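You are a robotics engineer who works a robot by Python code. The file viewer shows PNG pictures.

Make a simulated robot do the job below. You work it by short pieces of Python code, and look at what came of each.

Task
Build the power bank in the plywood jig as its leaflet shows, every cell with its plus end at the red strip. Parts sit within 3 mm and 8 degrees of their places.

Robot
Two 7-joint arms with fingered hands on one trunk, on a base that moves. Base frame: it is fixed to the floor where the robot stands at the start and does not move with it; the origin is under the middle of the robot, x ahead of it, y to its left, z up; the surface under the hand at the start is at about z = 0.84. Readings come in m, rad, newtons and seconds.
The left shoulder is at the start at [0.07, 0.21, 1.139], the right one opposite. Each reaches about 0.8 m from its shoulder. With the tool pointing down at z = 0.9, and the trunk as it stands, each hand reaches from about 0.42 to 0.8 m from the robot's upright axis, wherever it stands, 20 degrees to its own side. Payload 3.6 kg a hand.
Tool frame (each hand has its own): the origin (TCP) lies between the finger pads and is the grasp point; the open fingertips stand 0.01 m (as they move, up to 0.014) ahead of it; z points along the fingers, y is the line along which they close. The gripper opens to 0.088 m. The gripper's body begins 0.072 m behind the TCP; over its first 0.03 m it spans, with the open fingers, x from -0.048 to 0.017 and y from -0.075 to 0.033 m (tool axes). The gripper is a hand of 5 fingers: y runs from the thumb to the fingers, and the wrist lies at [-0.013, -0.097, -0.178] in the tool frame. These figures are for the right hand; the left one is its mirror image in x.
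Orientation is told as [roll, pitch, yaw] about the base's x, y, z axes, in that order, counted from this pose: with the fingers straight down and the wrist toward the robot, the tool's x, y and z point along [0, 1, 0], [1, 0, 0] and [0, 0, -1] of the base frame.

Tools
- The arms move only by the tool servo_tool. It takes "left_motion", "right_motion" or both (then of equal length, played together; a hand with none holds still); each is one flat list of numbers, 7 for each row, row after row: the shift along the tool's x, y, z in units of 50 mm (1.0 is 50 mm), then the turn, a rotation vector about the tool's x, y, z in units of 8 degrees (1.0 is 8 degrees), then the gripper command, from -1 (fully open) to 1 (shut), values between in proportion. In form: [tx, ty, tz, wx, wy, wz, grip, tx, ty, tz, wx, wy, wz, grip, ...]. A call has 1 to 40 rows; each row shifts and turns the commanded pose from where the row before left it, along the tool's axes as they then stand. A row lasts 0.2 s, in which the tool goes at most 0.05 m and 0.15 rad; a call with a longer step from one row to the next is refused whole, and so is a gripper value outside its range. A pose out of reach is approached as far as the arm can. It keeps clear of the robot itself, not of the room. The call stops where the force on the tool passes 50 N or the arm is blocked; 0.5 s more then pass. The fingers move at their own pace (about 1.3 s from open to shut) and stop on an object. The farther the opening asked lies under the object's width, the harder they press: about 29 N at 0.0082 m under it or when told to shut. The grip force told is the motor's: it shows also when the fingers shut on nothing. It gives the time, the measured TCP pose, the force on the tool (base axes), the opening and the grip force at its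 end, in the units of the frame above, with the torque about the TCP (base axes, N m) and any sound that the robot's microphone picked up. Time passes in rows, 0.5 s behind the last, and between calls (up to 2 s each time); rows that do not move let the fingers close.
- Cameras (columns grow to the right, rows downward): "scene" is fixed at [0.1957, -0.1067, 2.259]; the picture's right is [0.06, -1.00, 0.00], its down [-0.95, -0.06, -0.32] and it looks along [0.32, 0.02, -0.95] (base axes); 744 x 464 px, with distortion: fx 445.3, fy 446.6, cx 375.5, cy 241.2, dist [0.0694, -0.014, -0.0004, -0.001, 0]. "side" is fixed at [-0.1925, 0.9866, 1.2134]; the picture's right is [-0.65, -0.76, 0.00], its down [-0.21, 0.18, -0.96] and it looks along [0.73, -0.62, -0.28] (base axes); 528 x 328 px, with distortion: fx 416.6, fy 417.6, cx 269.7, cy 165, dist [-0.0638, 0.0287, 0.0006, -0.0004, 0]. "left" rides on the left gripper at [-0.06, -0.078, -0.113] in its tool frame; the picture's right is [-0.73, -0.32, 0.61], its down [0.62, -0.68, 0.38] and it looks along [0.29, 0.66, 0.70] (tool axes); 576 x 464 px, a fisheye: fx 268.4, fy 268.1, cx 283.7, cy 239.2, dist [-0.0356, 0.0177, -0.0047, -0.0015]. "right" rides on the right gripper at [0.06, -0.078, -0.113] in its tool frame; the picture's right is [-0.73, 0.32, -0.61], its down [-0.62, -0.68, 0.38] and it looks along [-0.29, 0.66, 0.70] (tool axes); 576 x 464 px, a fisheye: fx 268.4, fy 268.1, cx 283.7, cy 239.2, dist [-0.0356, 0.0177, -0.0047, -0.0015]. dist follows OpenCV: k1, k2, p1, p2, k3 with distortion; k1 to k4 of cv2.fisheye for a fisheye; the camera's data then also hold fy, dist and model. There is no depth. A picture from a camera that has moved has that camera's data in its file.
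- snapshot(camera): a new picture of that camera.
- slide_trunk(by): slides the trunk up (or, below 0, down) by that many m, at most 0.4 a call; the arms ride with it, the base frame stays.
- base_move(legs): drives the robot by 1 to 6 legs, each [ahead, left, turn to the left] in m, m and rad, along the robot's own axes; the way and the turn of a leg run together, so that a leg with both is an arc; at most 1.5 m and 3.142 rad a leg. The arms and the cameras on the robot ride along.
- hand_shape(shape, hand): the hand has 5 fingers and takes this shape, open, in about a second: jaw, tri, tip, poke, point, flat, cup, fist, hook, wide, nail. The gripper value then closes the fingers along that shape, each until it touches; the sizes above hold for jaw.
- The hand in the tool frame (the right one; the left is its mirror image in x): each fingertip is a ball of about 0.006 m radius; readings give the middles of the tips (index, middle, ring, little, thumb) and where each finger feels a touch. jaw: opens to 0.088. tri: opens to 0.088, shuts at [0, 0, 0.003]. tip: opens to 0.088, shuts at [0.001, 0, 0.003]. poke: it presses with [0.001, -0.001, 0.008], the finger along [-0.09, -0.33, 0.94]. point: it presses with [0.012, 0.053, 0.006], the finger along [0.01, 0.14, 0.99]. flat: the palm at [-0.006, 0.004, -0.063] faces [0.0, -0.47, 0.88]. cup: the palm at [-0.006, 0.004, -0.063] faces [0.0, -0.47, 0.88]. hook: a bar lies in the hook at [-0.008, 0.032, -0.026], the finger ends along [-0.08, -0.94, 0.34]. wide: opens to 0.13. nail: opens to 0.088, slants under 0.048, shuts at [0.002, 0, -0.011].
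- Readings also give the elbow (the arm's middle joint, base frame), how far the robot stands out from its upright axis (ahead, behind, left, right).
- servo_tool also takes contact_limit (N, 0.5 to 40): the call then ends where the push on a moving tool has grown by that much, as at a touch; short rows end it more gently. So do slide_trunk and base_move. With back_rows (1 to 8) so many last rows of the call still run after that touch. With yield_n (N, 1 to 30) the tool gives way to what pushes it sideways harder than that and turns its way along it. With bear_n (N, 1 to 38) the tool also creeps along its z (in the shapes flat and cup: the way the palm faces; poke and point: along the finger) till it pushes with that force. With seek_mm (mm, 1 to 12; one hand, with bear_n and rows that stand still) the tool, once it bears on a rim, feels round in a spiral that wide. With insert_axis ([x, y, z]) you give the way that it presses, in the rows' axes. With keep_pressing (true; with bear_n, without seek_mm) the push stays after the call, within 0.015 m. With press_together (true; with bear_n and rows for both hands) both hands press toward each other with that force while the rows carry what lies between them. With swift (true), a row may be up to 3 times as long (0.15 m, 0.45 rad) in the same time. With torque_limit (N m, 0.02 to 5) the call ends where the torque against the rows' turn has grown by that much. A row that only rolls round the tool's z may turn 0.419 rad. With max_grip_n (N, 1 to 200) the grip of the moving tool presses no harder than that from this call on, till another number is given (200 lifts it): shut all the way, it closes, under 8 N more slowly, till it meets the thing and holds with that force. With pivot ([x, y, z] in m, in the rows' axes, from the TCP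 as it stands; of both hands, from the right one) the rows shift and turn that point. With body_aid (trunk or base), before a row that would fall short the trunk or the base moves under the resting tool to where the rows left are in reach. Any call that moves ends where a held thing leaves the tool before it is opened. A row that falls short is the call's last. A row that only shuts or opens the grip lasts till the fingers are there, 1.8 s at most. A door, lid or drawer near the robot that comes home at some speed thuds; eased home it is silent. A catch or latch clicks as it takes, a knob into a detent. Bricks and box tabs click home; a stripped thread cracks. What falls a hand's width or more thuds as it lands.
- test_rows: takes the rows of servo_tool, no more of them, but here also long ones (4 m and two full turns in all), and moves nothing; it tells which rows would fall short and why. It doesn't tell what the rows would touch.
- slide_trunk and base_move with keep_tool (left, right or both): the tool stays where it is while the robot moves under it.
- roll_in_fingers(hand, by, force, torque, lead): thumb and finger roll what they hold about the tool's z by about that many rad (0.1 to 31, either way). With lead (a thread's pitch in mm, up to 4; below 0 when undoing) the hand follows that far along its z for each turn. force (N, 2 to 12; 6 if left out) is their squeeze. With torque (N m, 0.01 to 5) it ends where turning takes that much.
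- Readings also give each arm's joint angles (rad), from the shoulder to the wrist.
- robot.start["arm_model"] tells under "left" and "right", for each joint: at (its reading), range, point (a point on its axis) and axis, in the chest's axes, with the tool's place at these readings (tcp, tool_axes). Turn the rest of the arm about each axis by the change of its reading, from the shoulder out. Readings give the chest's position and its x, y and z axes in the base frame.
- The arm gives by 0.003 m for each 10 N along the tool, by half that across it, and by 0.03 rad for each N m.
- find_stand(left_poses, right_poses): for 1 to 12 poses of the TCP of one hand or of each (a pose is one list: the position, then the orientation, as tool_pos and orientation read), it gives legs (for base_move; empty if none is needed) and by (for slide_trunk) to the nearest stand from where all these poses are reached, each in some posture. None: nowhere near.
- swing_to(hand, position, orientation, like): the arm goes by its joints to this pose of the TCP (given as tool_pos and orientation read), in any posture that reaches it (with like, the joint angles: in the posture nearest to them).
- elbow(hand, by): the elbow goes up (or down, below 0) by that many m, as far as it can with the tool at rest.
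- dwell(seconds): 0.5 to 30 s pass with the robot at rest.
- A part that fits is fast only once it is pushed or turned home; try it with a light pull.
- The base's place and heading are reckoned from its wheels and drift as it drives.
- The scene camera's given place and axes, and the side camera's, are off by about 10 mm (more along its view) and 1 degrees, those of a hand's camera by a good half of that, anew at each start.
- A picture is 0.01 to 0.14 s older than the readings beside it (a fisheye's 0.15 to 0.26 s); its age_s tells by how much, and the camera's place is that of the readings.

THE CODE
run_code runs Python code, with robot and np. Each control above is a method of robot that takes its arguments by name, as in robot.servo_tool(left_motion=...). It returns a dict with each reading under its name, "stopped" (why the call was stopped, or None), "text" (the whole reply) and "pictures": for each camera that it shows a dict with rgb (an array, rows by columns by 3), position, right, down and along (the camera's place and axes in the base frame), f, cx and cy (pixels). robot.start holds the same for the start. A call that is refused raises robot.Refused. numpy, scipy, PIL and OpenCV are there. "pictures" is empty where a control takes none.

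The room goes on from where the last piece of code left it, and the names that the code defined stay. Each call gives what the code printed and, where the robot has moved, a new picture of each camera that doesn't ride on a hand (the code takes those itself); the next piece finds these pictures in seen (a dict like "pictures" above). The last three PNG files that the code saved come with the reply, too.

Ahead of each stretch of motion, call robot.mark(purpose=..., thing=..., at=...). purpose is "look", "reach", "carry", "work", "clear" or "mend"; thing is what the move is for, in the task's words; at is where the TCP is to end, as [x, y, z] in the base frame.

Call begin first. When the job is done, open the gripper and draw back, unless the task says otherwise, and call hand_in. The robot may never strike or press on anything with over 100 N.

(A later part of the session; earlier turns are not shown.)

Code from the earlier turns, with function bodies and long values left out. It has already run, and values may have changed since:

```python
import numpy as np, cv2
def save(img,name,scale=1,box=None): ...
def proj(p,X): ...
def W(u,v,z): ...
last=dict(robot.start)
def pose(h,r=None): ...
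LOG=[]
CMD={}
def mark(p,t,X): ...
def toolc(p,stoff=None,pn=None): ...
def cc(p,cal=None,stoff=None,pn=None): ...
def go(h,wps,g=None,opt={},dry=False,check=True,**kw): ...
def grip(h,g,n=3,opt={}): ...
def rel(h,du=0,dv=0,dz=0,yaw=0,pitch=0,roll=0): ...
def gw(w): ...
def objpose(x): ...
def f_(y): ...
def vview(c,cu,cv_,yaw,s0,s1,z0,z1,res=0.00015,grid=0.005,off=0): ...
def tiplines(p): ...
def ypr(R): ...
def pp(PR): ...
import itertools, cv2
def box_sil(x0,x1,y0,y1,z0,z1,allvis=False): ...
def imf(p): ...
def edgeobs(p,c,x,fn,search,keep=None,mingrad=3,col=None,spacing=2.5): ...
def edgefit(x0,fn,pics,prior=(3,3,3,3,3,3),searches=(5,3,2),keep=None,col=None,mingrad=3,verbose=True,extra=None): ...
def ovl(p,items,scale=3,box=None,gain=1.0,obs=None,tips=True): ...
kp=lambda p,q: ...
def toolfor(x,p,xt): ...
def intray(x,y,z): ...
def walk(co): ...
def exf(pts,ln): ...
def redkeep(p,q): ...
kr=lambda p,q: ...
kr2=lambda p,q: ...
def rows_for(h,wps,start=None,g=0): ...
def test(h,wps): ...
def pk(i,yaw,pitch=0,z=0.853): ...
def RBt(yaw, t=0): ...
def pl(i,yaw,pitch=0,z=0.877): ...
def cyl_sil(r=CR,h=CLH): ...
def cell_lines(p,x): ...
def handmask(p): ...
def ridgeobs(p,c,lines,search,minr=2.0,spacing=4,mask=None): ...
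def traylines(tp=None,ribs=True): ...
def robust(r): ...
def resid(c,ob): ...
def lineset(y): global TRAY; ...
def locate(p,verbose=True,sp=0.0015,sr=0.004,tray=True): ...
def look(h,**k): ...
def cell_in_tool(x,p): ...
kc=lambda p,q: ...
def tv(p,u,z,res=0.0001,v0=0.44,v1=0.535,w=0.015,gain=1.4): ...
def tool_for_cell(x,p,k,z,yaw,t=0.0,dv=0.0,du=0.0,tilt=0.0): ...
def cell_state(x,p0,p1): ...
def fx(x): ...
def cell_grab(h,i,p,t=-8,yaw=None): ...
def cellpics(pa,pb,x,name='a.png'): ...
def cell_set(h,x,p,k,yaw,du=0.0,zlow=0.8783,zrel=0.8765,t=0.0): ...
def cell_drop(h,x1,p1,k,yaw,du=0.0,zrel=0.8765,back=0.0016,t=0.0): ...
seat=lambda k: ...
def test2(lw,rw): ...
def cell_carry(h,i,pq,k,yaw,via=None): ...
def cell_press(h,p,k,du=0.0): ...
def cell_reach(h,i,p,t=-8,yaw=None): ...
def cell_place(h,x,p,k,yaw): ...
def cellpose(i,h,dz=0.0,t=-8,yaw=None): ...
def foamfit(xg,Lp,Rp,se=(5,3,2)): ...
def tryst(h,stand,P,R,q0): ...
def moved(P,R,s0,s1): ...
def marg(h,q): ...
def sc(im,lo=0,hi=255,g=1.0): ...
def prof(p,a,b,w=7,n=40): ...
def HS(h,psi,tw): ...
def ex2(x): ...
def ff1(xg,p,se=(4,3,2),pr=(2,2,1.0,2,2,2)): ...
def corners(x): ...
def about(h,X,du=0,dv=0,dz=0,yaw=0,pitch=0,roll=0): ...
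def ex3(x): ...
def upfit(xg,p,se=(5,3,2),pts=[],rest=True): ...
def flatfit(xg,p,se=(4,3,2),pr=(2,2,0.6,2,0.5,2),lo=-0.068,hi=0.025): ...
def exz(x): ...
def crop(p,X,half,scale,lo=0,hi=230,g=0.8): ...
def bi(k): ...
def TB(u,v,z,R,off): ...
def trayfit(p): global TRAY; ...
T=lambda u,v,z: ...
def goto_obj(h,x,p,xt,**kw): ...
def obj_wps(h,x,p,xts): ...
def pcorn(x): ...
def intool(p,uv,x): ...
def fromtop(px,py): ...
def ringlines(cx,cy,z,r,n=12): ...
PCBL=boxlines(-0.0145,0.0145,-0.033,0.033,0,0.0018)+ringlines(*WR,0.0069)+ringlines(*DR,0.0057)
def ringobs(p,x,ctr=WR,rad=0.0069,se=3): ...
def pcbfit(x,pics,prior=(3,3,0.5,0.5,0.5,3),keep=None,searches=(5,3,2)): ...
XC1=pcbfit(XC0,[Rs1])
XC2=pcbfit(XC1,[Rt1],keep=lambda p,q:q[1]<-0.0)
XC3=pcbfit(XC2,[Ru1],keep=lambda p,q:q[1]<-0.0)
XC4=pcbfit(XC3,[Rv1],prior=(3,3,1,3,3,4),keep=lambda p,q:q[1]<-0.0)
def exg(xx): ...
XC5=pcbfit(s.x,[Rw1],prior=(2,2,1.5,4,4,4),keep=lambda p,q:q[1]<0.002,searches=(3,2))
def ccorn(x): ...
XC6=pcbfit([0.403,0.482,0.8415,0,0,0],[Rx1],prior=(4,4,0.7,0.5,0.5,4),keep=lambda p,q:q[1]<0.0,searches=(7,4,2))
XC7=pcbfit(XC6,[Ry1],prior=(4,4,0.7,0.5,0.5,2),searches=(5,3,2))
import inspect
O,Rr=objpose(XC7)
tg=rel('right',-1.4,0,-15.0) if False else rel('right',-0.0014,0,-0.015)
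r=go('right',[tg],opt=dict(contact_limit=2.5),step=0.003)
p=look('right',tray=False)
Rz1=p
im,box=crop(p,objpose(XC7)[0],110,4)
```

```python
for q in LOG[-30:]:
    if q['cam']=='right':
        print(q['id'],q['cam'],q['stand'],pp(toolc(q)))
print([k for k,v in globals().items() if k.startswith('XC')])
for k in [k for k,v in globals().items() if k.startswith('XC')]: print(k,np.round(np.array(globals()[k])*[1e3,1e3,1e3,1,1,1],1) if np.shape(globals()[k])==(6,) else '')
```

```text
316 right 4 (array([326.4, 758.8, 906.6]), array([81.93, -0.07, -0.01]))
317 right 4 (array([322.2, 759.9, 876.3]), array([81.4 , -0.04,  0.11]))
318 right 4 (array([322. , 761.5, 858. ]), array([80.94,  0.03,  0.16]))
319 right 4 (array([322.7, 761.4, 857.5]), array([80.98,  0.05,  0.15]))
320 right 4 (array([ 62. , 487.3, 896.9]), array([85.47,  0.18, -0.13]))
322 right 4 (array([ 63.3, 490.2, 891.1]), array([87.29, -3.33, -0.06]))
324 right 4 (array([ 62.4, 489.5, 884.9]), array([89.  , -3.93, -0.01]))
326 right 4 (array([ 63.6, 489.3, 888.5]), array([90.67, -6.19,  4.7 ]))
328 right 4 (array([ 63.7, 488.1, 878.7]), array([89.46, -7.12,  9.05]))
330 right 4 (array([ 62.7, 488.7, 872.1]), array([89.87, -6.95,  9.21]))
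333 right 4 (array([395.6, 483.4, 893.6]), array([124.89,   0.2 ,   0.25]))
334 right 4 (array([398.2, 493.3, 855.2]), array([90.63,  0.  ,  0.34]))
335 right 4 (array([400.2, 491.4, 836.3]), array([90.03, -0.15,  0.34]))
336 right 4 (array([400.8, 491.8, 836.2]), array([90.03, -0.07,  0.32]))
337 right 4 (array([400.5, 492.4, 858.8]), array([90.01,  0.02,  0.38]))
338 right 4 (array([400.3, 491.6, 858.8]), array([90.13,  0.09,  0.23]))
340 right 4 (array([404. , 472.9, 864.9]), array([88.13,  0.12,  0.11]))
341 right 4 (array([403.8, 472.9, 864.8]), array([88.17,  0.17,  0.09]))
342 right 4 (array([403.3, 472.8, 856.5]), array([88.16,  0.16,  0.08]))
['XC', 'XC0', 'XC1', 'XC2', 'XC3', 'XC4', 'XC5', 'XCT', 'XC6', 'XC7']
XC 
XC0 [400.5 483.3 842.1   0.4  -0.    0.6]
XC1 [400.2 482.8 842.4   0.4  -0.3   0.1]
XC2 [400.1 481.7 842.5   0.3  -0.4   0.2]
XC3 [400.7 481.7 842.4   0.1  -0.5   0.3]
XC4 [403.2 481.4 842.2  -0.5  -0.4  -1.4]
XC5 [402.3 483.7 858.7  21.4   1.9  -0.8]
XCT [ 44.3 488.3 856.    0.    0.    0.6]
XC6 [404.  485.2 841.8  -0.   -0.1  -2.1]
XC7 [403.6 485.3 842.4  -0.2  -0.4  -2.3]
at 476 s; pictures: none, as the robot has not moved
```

```python
byid={q['id']:q for q in LOG}
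ims=[]
def rect(p,x,zoff,hw=0.022,hl=0.040,res=0.0001,lo=0,hi=160,g=0.8):
    O,R=objpose(x);xs=np.arange(-hw,hw,res);ys=np.arange(hl,-hl,-res)
    Xg,Yg=np.meshgrid(xs,ys);Q=O+np.stack([Xg.ravel(),Yg.ravel(),np.full(Xg.size,zoff)],1)@R.T
    uv=proj(cc(p),Q).reshape(Xg.shape+(2,)).astype(np.float32)
    im=cv2.remap(sc(p['rgb'],lo,hi,g),uv[...,0],uv[...,1],cv2.INTER_CUBIC).copy()
    for t in np.arange(-0.04,0.041,0.005):
        if abs(t)<hw: c=int((t+hw)/res); cv2.line(im,(c,0),(c,8 if abs(t)>1e-6 else 20),(255,255,0),1)
        if abs(t)<hl: c=int((hl-t)/res); cv2.line(im,(0,c),(8 if abs(t)>1e-6 else 20,c),(255,255,0),1)
    return im
ims=[rect(byid[333],XC1,0.0),rect(byid[334],XC2,0.0),rect(byid[341],XC7,0.0)]
save(np.hstack(ims),'a.png')
im,box=crop(byid[333],objpose(XC1)[0],70,6,0,160)
save(im,'b.png')
```

```text
at 476 s; pictures: a.png, b.png
```

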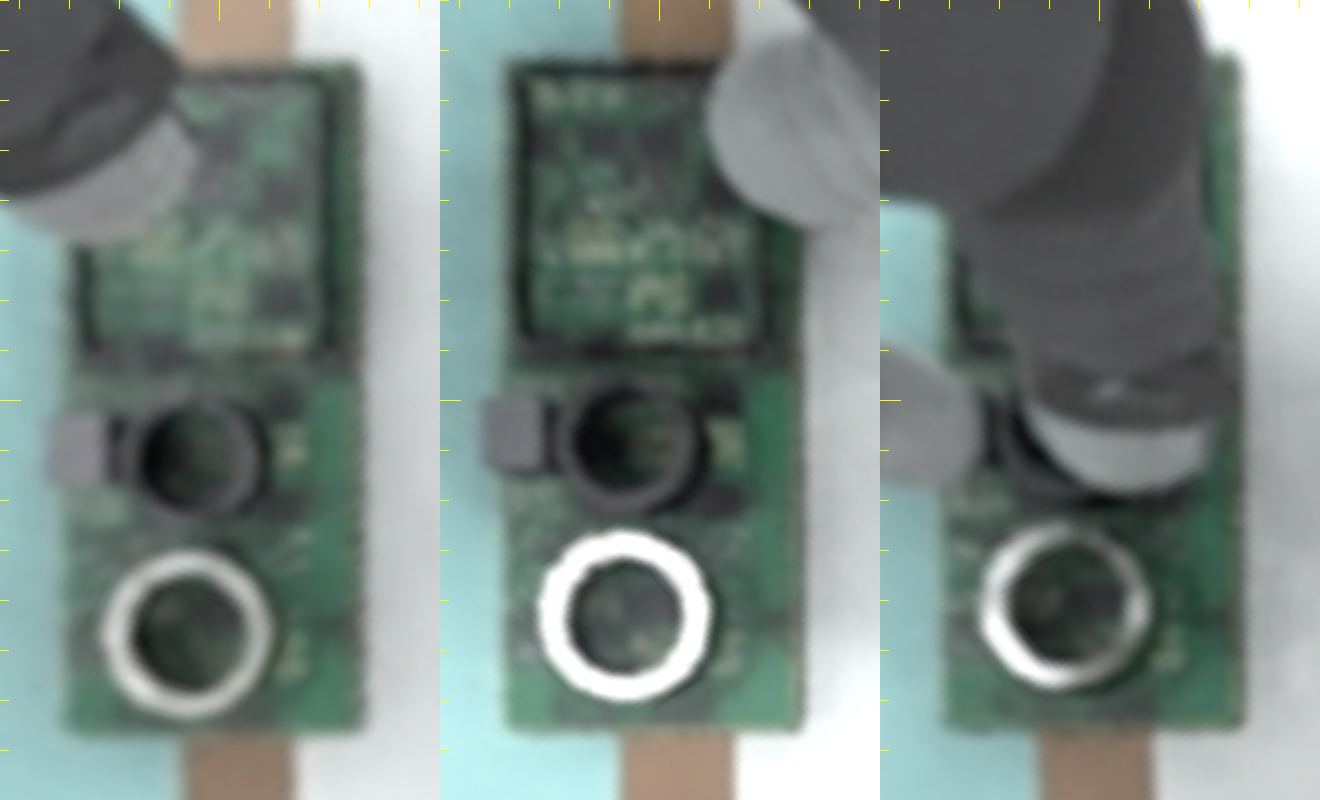

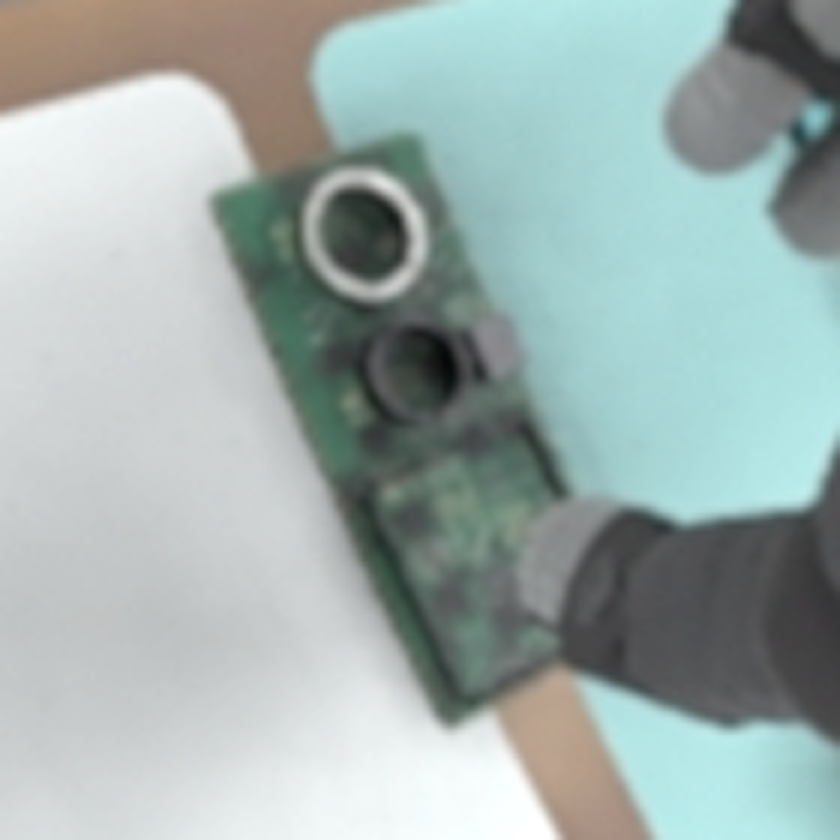

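```python
prect=rect
def rect(p,O,ex,ey,w,h,res):
    u=np.arange(int(w/res))*res; v=np.arange(int(h/res))*res
    X=np.asarray(O)+u[None,:,None]*np.asarray(ex)+v[:,None,None]*np.asarray(ey)
    uv=proj(p,X).astype(np.float32)
    return cv2.remap(p['rgb'],uv[...,0],uv[...,1],cv2.INTER_CUBIC)
CMD['right']=pose('right')
w1=rel('right',-0.0021,-0.0026,0.0015,yaw=6)
w2=rel('right',-0.0021,-0.0026,-0.007,yaw=6)
mark('reach','circuit board',w2[0])
r=go('right',[w1],g=gw(0.015),nmin=3)
p=look('right',tray=False); Rz2=p
print(last['right_fingertips'],last['right_touch'] if 'right_touch' in last else None)
im,box=crop(p,objpose(XC7)[0],110,4)
save(ovl(p,[(objpose(XC7),PCBL,(0,255,0))],4,box),'a.png')
def tipsb(p,x,idx=(0,4)):
    P,R=toolc(p);O,Ro=objpose(x)
    return [np.round(Ro.T@(P+R@p['tips'][i]-O)*1000,1) for i in idx]
print(tipsb(Rz1,XC7),tipsb(p,XC7))
```

```text
right uvz [404.1 474.8 856.8] rpy [ 0.2  0.  94. ] F [ 0.2  0.5 -0.2] w 0.015 gf 0.1 q [1.539, 1.857, -1.963, 2.361, 1.847, -0.86, -1.052]
{'time_s': 477.1, "right joints allow a turn about the tool's z of": [0.524, -1.745], 'stops so far': '1, the hardest at 60 N'} {}
  err mm [ 0.3  0.1 -1.3] deg [-0.29 -0.02 -0.33]
no matches
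right 343 pts 0 ridge 0 med None corr [0. 0. 0.] [0. 0. 0.] sd [1.5 1.5 1.5] tool [400.2 471.2 857.6] [93.74 -0.03  0.13]
[[-0.0004, 0.0139, 0.0034], [-0.0074, -0.0037, -0.0388], [-0.021, -0.0066, -0.0463], [-0.0299, -0.0069, -0.052], [0.0, -0.0132, 0.0021]] [[-0.0025, 0.0112, 0.0093], None, None, None, None]
[array([-10.4, -13.4,  10.3]), array([ 12.3, -13.3,  12.4])] [array([-16.6, -15.4,  11.9]), array([ 10.4, -12.9,  13. ])]
at 477 s; pictures: scene, side, a.png
```

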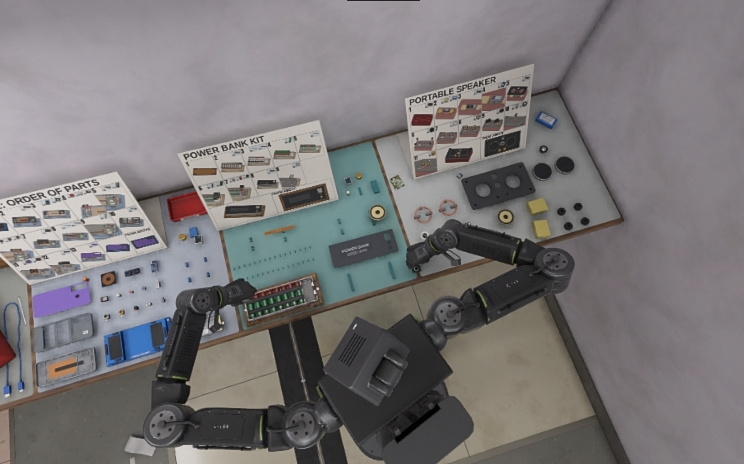

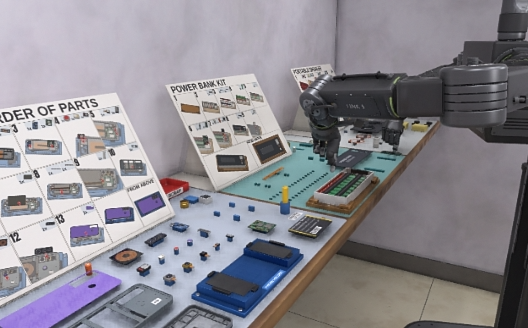

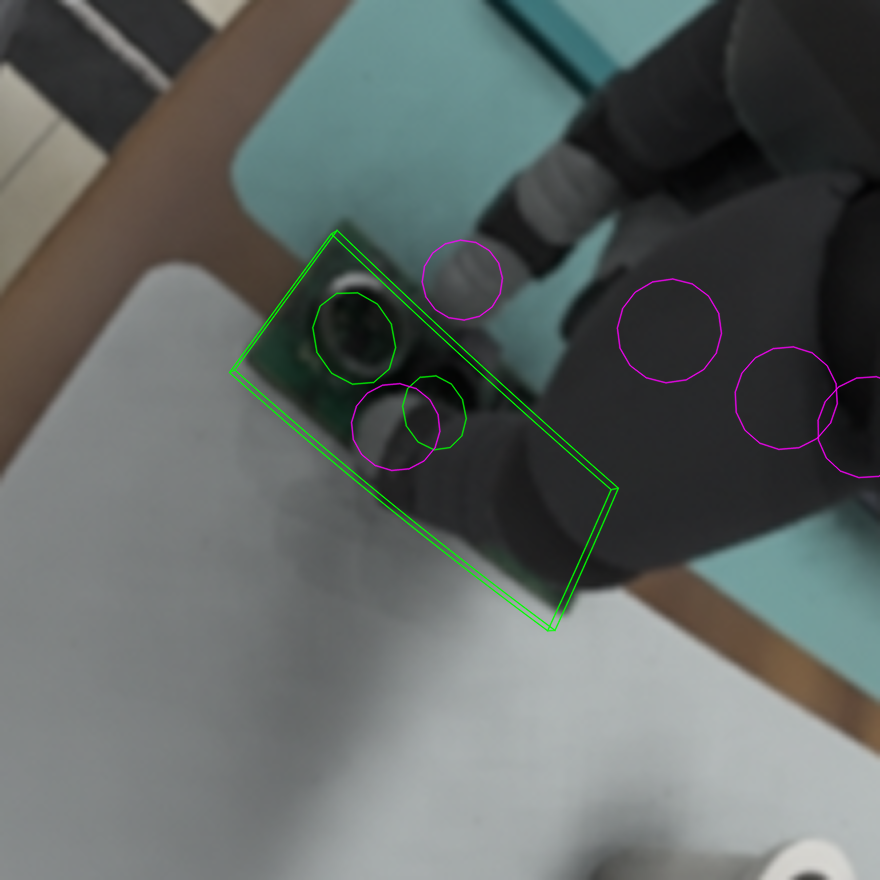

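```python
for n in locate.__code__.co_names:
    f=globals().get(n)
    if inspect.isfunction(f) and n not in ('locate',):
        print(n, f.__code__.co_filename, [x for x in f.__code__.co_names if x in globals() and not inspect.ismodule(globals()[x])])
```

```text
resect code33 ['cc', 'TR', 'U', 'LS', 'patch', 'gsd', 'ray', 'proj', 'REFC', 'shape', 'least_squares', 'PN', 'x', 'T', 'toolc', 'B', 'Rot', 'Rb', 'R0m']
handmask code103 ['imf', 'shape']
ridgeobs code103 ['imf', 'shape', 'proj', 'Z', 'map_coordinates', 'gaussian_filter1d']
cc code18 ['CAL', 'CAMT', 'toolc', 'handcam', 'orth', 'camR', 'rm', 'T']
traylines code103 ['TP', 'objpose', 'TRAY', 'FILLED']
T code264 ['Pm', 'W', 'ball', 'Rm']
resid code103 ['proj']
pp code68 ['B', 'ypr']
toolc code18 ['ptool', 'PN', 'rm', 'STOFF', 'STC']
at 477 s; pictures: none, as the robot has not moved
```

```python
x=pcbfit(XC7,[Rz2],prior=(3,3,0.3,0.3,0.3,2))
print(fx(x)); print(tipsb(Rz2,x))
x1=pcbfit(XC7,[Rz1],prior=(3,3,0.3,0.3,0.3,2))
print(fx(x1)); print(tipsb(Rz1,x1))
im,box=crop(Rz2,objpose(XC7)[0],110,4)
save(ovl(Rz2,[(objpose(x),PCBL,(0,255,0))],4,box,gain=1.6),'a.png')
```

```text
fit [400.49 485.73 842.47  -0.22  -0.46  -1.62] sd [0.16 0.12 0.26 0.27 0.26 0.25] n [75] med 0.23
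ring obs [20]
[400.5 485.7 842.5  -0.2  -0.5  -1.6]
[array([-13.6, -15.5,  11.8]), array([ 13.4, -13.4,  12.9])]
fit [403.58 485.56 842.49  -0.3   -0.39  -2.02] sd [0.15 0.13 0.26 0.27 0.26 0.25] n [76] med 0.25
ring obs [18]
[403.6 485.6 842.5  -0.3  -0.4  -2. ]
[array([-10.4, -13.6,  10.1]), array([ 12.2, -13.6,  12.2])]
at 477 s; pictures: a.png
```

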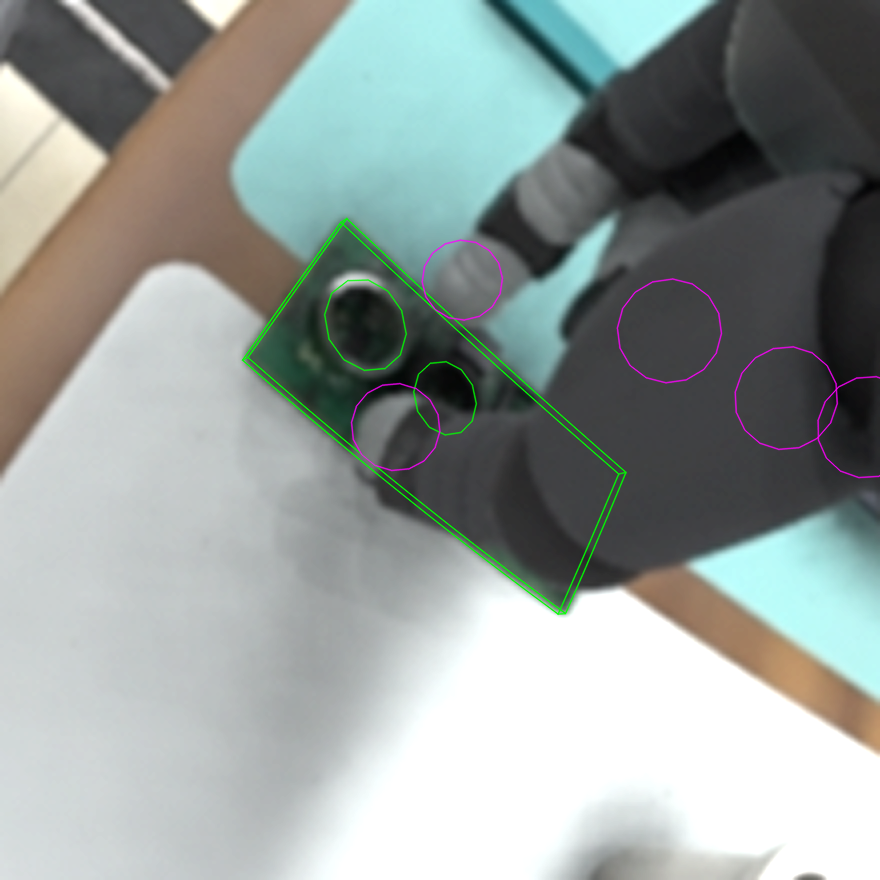

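```python
XC8=x.copy()
CMD['right']=pose('right')
w1=rel('right',-0.0005,-0.0013,-0.0015)
w2=rel('right',-0.0005,-0.0013,-0.009)
mark('reach','circuit board',w2[0])
r=go('right',[w1,w2],opt=dict(contact_limit=2.5),step=0.002,blend=0.001)
p=look('right',tray=False); Rz3=p
print(last['right_fingertips'],last.get('right_touch'))
x=pcbfit(XC8,[p],prior=(4,3,1,0.3,0.3,2))
print(fx(x)); print(tipsb(p,x))
im,box=crop(p,objpose(XC7)[0],110,4)
save(ovl(p,[(objpose(x),PCBL,(0,255,0))],4,box,gain=1.6),'a.png')
```

```text
STOPPED stopped in row 6 (right hand): the force on the tool changed by as much as was asked; the commanded pose now lies on the row's line, as far along as the tool got
right uvz [403.7 472.7 852.4] rpy [ 0.3  0.  94. ] F [ 0.5 -0.2 -0.7] w 0.015 gf 0.0 q [1.527, 1.852, -1.974, 2.36, 1.838, -0.841, -1.056]
{'time_s': 478.8, "right joints allow a turn about the tool's z of": [0.524, -1.92], 'stops so far': '1, the hardest at 60 N', 'stopped in row 6 (right hand)': "the force on the tool changed by as much as was asked; the commanded pose now lies on the row's line, as far along as the tool got"} {}
  err mm [ 0.2 -0.8  4.6] deg [-0.06 -0.   -0.  ]
right 344 pts 12 ridge 0 med None corr [-0.1  0.1 -0.1] [ 0.01  0.1  -0.01] sd [1.3 1.4 1.3] tool [399.8 468.5 852.4] [93.81  0.02  0.22]
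[[0.0002, 0.0136, 0.0036], [-0.0074, -0.0037, -0.0388], [-0.021, -0.0066, -0.0463], [-0.0299, -0.0069, -0.052], [0.0, -0.0132, 0.0021]] [[-0.0025, 0.0112, 0.0093], None, None, None, None]
fit [402.01 484.23 842.6   -0.2   -0.57  -2.25] sd [0.27 0.19 0.47 0.26 0.26 0.25] n [70] med 0.25
ring obs [21]
[402.  484.2 842.6  -0.2  -0.6  -2.3]
[array([-15. , -17.4,   6.3]), array([ 11.6, -14.4,   7.5])]
at 479 s; pictures: scene, side, a.png
```

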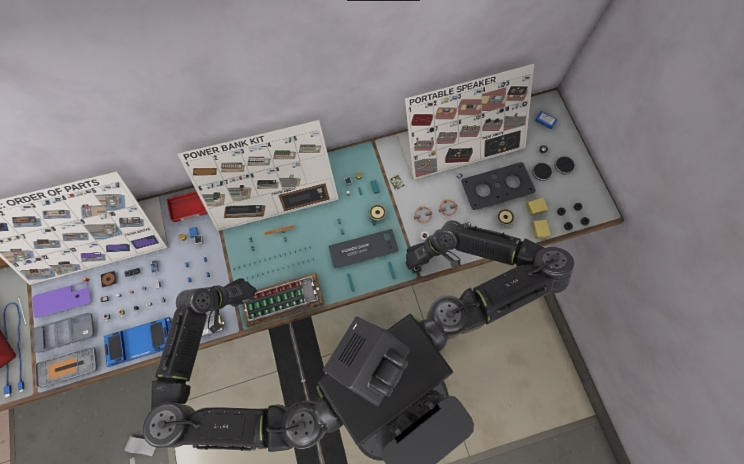

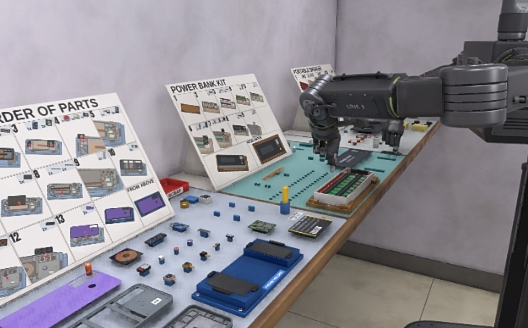

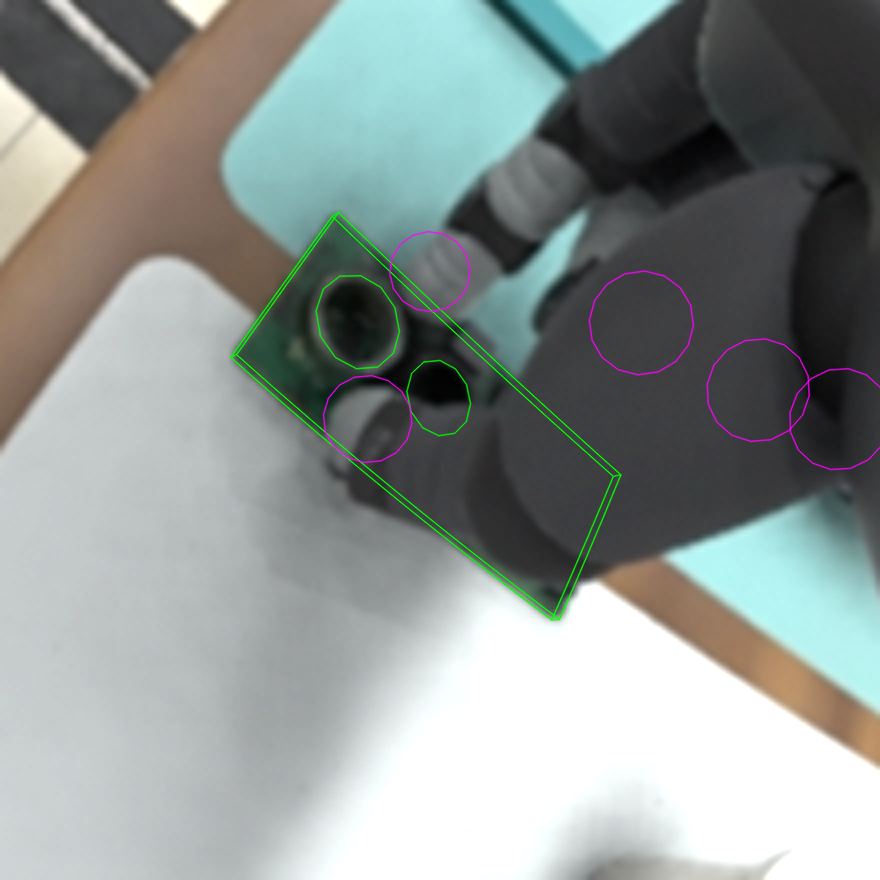

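```python
XC9=x.copy()
r=grip('right',1.0,n=1,opt=dict(max_grip_n=6))
print(r.get('right_touch'))
CMD['right']=pose('right')
p=look('right',tray=False); Rz4=p
x=pcbfit(XC9,[p],prior=(4,3,1,2,2,4))
print(fx(x)); print(tipsb(p,x))
im,box=crop(p,objpose(XC7)[0],110,4)
save(ovl(p,[(objpose(x),PCBL,(0,255,0))],4,box,gain=1.6),'a.png')
```

```text
right uvz [402.7 473.9 853.8] rpy [ 0.3  0.  94. ] F [ 0.3 -1.   3.4] w 0.0 gf 5.7 q [1.527, 1.854, -1.97, 2.361, 1.838, -0.845, -1.054]
{'time_s': 480.3, "right joints allow a turn about the tool's z of": [0.524, -1.92], 'stops so far': '1, the hardest at 60 N'} {'left_mean force': [0.06, 0.11, -0.08], 'right_mean force': [0.43, -0.17, 2.1]}
  tips [[0.0019, 0.0023, 0.0033], [-0.0067, -0.0034, -0.0456], [-0.0208, -0.0067, -0.0514], [-0.0302, -0.0074, -0.056], [-0.0004, -0.0062, 0.0016]]
None
right 345 pts 13 ridge 0 med None corr [-0.4  0.2 -0.3] [-0.06  0.07  0.07] sd [1.3 1.4 1.3] tool [400.6 470.  854.1] [93.95  0.09  0.2 ]
fit [403.15 484.11 843.     0.27  -1.23   3.04] sd [0.3  0.25 0.5  0.52 0.67 0.37] n [80] med 0.16
ring obs [18]
[403.1 484.1 843.    0.3  -1.2   3. ]
[array([ -5.4, -15.9,   7.9]), array([  3.1, -13.4,   9.5])]
at 480 s; pictures: scene, side, a.png
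```

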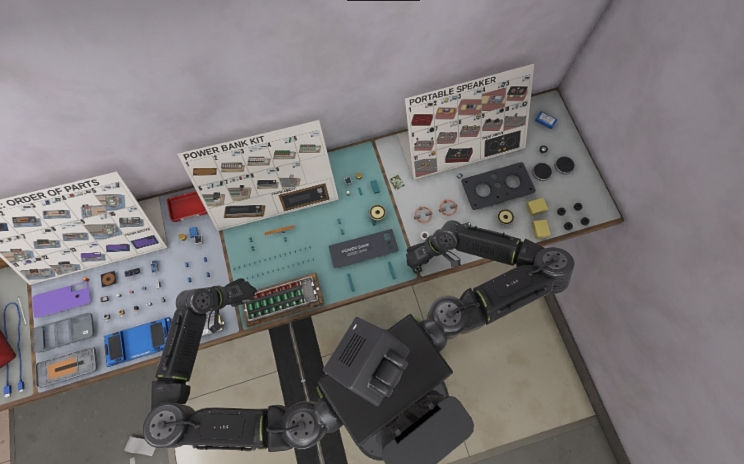

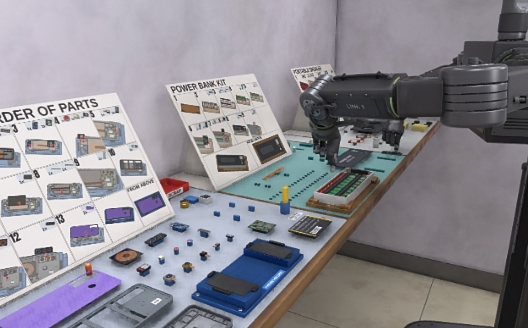

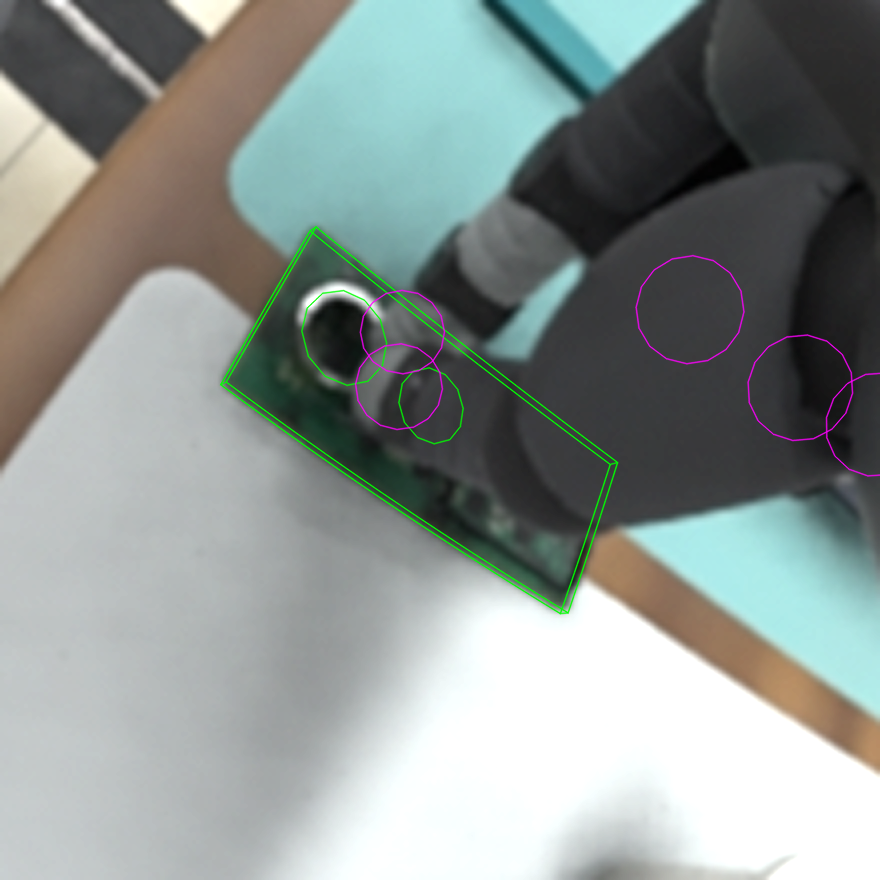

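```python
print(r['text'])
im,box=crop(Rz4,objpose(XC7)[0]+W(0,-0.012,0.005),55,8,0,120)
save(im,'a.png')
im,box=crop(Rz3,objpose(XC7)[0]+W(0,-0.012,0.005),55,8,0,120)
save(im,'b.png')
```

```text
time_s: 480.3
left_tool_pos: [0.4249, 0.2875, 0.9261]
left_orientation: [-0.005, -0.001, -0.968]
left_ft_force: [-0.5, -0.6, -0.3]
left_mean force: [0.06, 0.11, -0.08]
left_wrist_torque: [-0.03, 0.03, -0.03]
left_width: 0.0
left_finger_force: 0.0
left_shape: poke
left_fingertips: [[-0.0022, 0.0001, 0.002], [0.0073, -0.003, -0.0389], [0.0212, -0.0063, -0.0459], [0.0319, -0.0067, -0.052], [-0.0054, -0.0033, -0.0348]]
left_joint angles: [1.562, 1.045, -1.667, 1.761, 2.114, -1.119, -1.091]
left_elbow: [0.0899, 0.357, 1.135]
right_tool_pos: [0.583, -0.2163, 0.8538]
right_orientation: [0.005, 0.0, 1.989]
right_ft_force: [-0.8, -0.6, 3.4]
right_mean force: [0.43, -0.17, 2.1]
right_wrist_torque: [-0.02, -0.02, 0.02]
right_width: 0.0
right_finger_force: 5.7
right_shape: tip
right_fingertips: [[0.0019, 0.0023, 0.0033], [-0.0067, -0.0034, -0.0456], [-0.0208, -0.0067, -0.0514], [-0.0302, -0.0074, -0.056], [-0.0004, -0.0062, 0.0016]]
right_joint angles: [1.527, 1.854, -1.97, 2.361, 1.838, -0.845, -1.054]
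right_elbow: [0.5152, -0.5516, 1.1306]
right joints allow a turn about the tool's z of: [0.524, -1.92]
trunk travel left (down, up): [-0.675, 0.265]
robot x, y, heading: [0.1874, -0.1573, 0.679]
stands out: [0.539, 0.267, 0.529, 0.581]
chest position: [0.1881, -0.1581, 1.1397]
chest axes: [[0.7772, 0.6293, -0.0014], [-0.6293, 0.7772, 0.0001], [0.0011, 0.0008, 1.0]]
stops so far: 1, the hardest at 60 N
at 480 s; pictures: a.png, b.png
```

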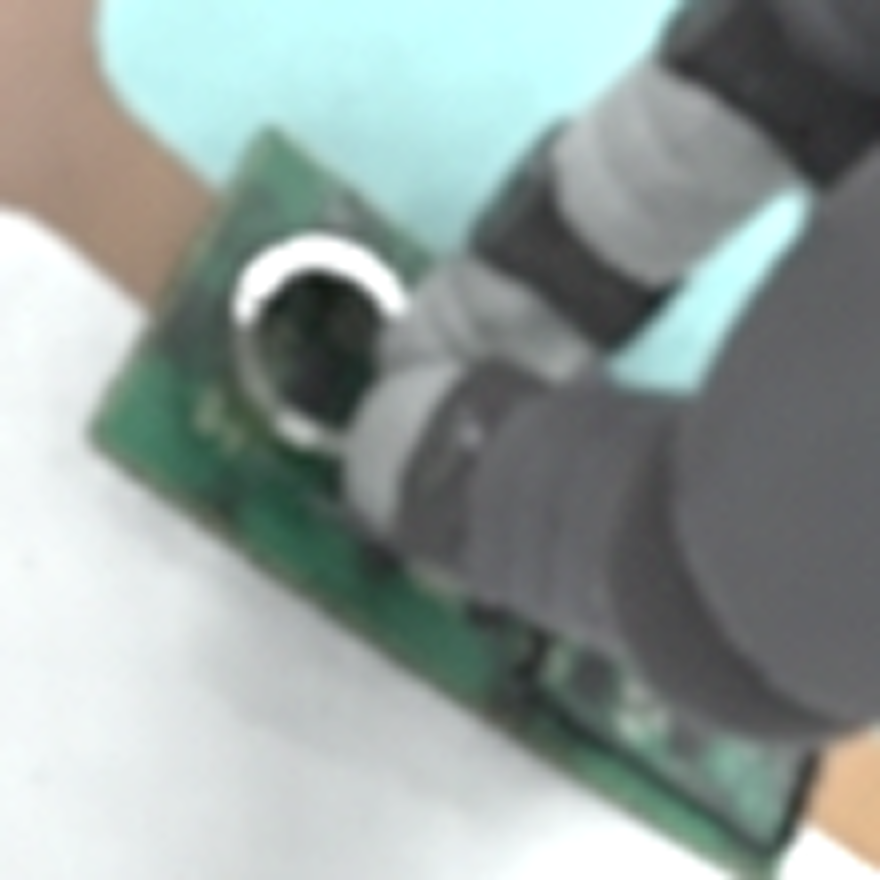

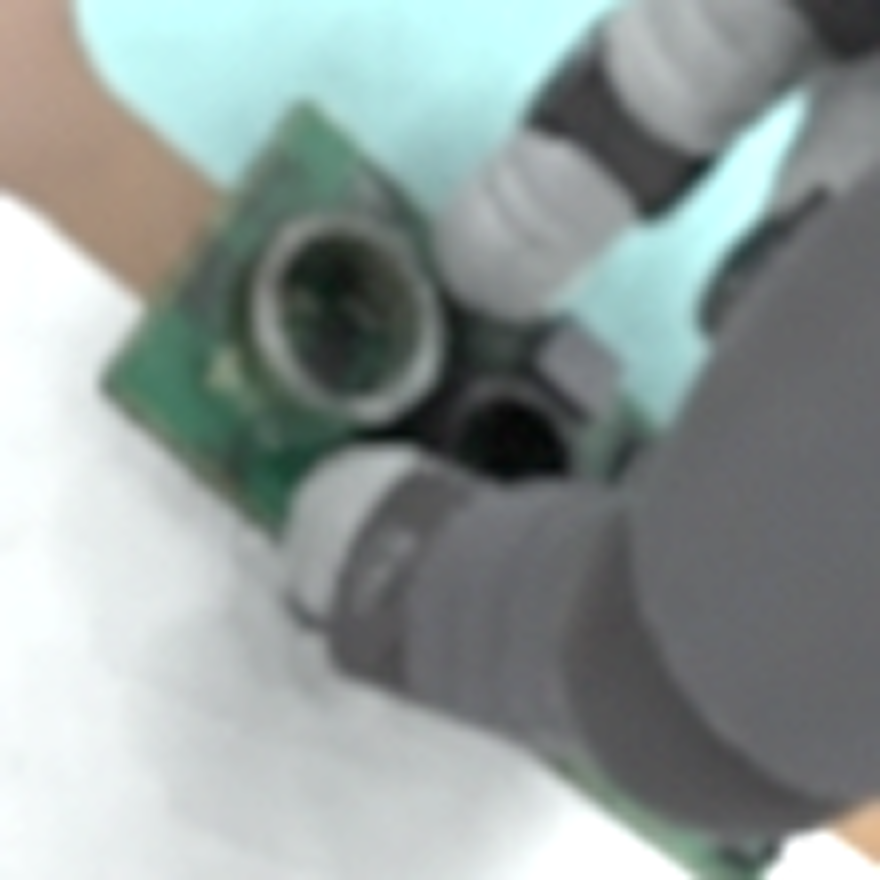

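```python
ims=[]
for i,xx in ((335,XC3),(336,XC4),(337,XC5),(338,XC6)):
    q=byid[i]; print(i,q['t'],np.round(q['tips'][[0,4]]*1000,1).tolist(),tipsb(q,xx))
    im,box=crop(q,toolc(q)[0]+W(0,-0.008,0.005),80,3,0,170); ims.append(im)
save(np.vstack([np.hstack(ims[:2]),np.hstack(ims[2:])]),'a.png')
import linecache
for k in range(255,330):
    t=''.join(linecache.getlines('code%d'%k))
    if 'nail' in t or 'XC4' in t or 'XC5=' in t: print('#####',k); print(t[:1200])
```

```text
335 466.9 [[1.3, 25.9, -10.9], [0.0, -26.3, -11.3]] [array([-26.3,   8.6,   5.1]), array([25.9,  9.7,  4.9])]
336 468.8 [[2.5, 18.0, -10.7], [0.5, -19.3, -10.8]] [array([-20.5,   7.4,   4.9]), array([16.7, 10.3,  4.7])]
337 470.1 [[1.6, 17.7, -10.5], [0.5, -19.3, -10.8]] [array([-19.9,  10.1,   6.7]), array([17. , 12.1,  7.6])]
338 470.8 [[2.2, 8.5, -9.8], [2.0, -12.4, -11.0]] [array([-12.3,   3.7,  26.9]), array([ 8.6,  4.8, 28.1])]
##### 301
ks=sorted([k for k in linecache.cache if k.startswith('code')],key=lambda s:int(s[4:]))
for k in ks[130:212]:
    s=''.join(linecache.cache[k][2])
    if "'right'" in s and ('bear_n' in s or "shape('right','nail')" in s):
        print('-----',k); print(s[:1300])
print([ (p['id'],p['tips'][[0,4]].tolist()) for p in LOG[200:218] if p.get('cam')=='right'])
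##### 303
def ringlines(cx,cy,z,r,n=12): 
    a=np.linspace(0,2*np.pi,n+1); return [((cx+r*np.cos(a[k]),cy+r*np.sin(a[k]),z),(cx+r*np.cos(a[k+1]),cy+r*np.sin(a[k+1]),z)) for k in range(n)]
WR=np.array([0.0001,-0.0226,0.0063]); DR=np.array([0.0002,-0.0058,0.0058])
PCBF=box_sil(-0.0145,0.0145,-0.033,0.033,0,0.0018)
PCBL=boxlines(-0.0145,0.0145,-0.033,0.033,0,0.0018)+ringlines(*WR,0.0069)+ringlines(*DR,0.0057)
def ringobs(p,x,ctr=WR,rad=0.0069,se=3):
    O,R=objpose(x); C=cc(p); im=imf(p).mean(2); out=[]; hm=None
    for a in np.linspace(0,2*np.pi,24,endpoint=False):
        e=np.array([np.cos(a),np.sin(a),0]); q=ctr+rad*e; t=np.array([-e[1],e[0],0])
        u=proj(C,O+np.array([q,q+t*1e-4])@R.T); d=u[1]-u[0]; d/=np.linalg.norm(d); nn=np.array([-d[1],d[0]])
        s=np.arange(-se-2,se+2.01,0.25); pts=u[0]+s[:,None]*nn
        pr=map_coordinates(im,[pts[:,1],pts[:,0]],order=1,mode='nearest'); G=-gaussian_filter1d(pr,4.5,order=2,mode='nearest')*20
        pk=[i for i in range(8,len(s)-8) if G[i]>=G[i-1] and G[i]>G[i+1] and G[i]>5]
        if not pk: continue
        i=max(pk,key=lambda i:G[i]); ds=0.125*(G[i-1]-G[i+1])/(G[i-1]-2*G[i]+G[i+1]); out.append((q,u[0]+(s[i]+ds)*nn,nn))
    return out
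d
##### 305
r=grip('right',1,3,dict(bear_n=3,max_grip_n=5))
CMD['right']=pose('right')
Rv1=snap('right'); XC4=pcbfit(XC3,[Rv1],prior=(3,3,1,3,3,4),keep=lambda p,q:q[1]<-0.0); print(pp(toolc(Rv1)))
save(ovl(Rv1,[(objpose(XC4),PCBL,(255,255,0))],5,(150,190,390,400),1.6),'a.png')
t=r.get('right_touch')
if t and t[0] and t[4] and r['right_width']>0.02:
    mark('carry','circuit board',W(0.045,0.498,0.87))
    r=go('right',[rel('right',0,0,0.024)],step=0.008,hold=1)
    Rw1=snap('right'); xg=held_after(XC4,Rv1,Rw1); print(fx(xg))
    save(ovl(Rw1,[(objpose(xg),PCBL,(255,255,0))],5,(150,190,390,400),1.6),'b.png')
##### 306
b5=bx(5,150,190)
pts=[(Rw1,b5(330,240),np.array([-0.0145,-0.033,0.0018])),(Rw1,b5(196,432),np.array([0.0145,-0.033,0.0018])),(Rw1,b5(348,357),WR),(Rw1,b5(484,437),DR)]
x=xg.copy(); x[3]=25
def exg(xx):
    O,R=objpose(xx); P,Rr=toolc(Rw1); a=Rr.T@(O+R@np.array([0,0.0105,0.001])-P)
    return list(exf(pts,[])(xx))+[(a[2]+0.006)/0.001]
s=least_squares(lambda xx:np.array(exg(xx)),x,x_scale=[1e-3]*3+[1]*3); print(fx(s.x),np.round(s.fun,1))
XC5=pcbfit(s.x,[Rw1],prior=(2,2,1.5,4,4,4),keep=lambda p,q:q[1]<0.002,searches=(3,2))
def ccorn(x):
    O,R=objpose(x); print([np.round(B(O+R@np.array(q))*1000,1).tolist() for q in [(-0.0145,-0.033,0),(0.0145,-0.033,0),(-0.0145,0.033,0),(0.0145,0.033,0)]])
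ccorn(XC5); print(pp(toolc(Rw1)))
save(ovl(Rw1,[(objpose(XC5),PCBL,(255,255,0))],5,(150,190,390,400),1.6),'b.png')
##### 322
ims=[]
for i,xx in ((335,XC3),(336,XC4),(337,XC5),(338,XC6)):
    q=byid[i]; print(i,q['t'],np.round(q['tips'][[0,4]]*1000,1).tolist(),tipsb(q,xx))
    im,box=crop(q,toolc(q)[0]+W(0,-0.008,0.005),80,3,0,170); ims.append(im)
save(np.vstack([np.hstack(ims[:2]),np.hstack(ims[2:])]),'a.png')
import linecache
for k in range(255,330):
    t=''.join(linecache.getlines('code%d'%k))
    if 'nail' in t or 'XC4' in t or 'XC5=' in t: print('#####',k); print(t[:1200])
at 480 s; pictures: a.png
```

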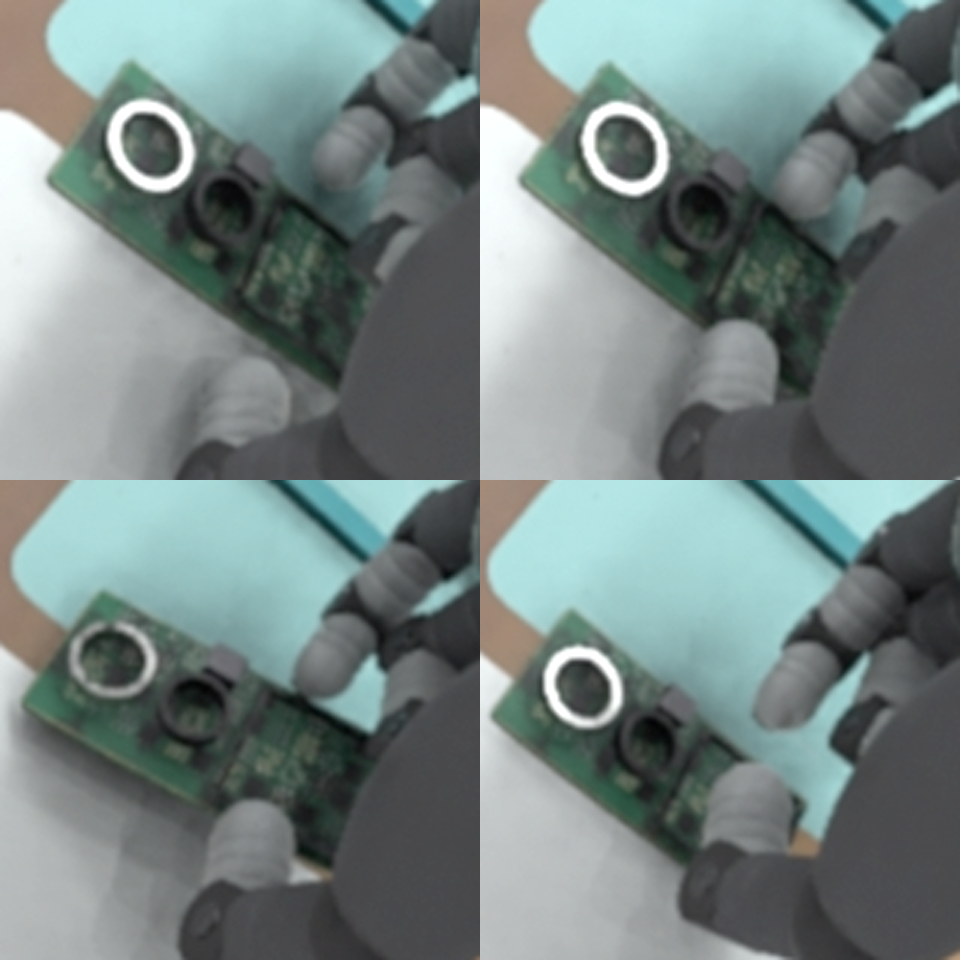

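```python
XCa=x.copy()
ims=[]
for i,xx in ((333,XC1),(335,XC3),(336,XC4),(338,XC6),(344,XC9)):
    q=byid.get(i) or [p for p in LOG if p['id']==i][0]
    xf=pcbfit(xx,[q],prior=(3,3,0.5,0.3,0.3,2))
    im=prect(q,xf,0.0048,hw=0.02,hl=0.02,res=0.00008,lo=0,hi=150)
    for t in np.arange(-0.015,0.0151,0.005):
        for s_ in np.arange(-0.015,0.0151,0.005):
            cv2.drawMarker(im,(int((t+0.02)/0.00008),int((0.02-s_)/0.00008)),(255,255,0),0,4,1)
    ims.append(im)
ims.append(np.zeros_like(ims[0]))
save(np.vstack([np.hstack(ims[:3]),np.hstack(ims[3:])]),'a.png')
```

```text
fit [400.3  482.87 842.62   0.45  -0.41   0.15] sd [0.19 0.08 0.36 0.27 0.26 0.24] n [88] med 0.17
ring obs [24]
fit [400.54 481.7  842.12  -0.11  -0.55   0.34] sd [0.2  0.09 0.3  0.24 0.24 0.22] n [105] med 0.24
ring obs [24]
fit [403.08 481.44 842.02  -0.62  -0.39  -1.28] sd [0.21 0.09 0.32 0.26 0.25 0.27] n [99] med 0.28
ring obs [24]
fit [404.15 485.21 842.18   0.21  -0.18  -2.15] sd [0.18 0.09 0.33 0.25 0.26 0.24] n [92] med 0.2
ring obs [24]
fit [402.04 484.22 842.64  -0.18  -0.67  -2.27] sd [0.21 0.15 0.36 0.26 0.26 0.25] n [70] med 0.24
ring obs [21]
at 480 s; pictures: a.png
```

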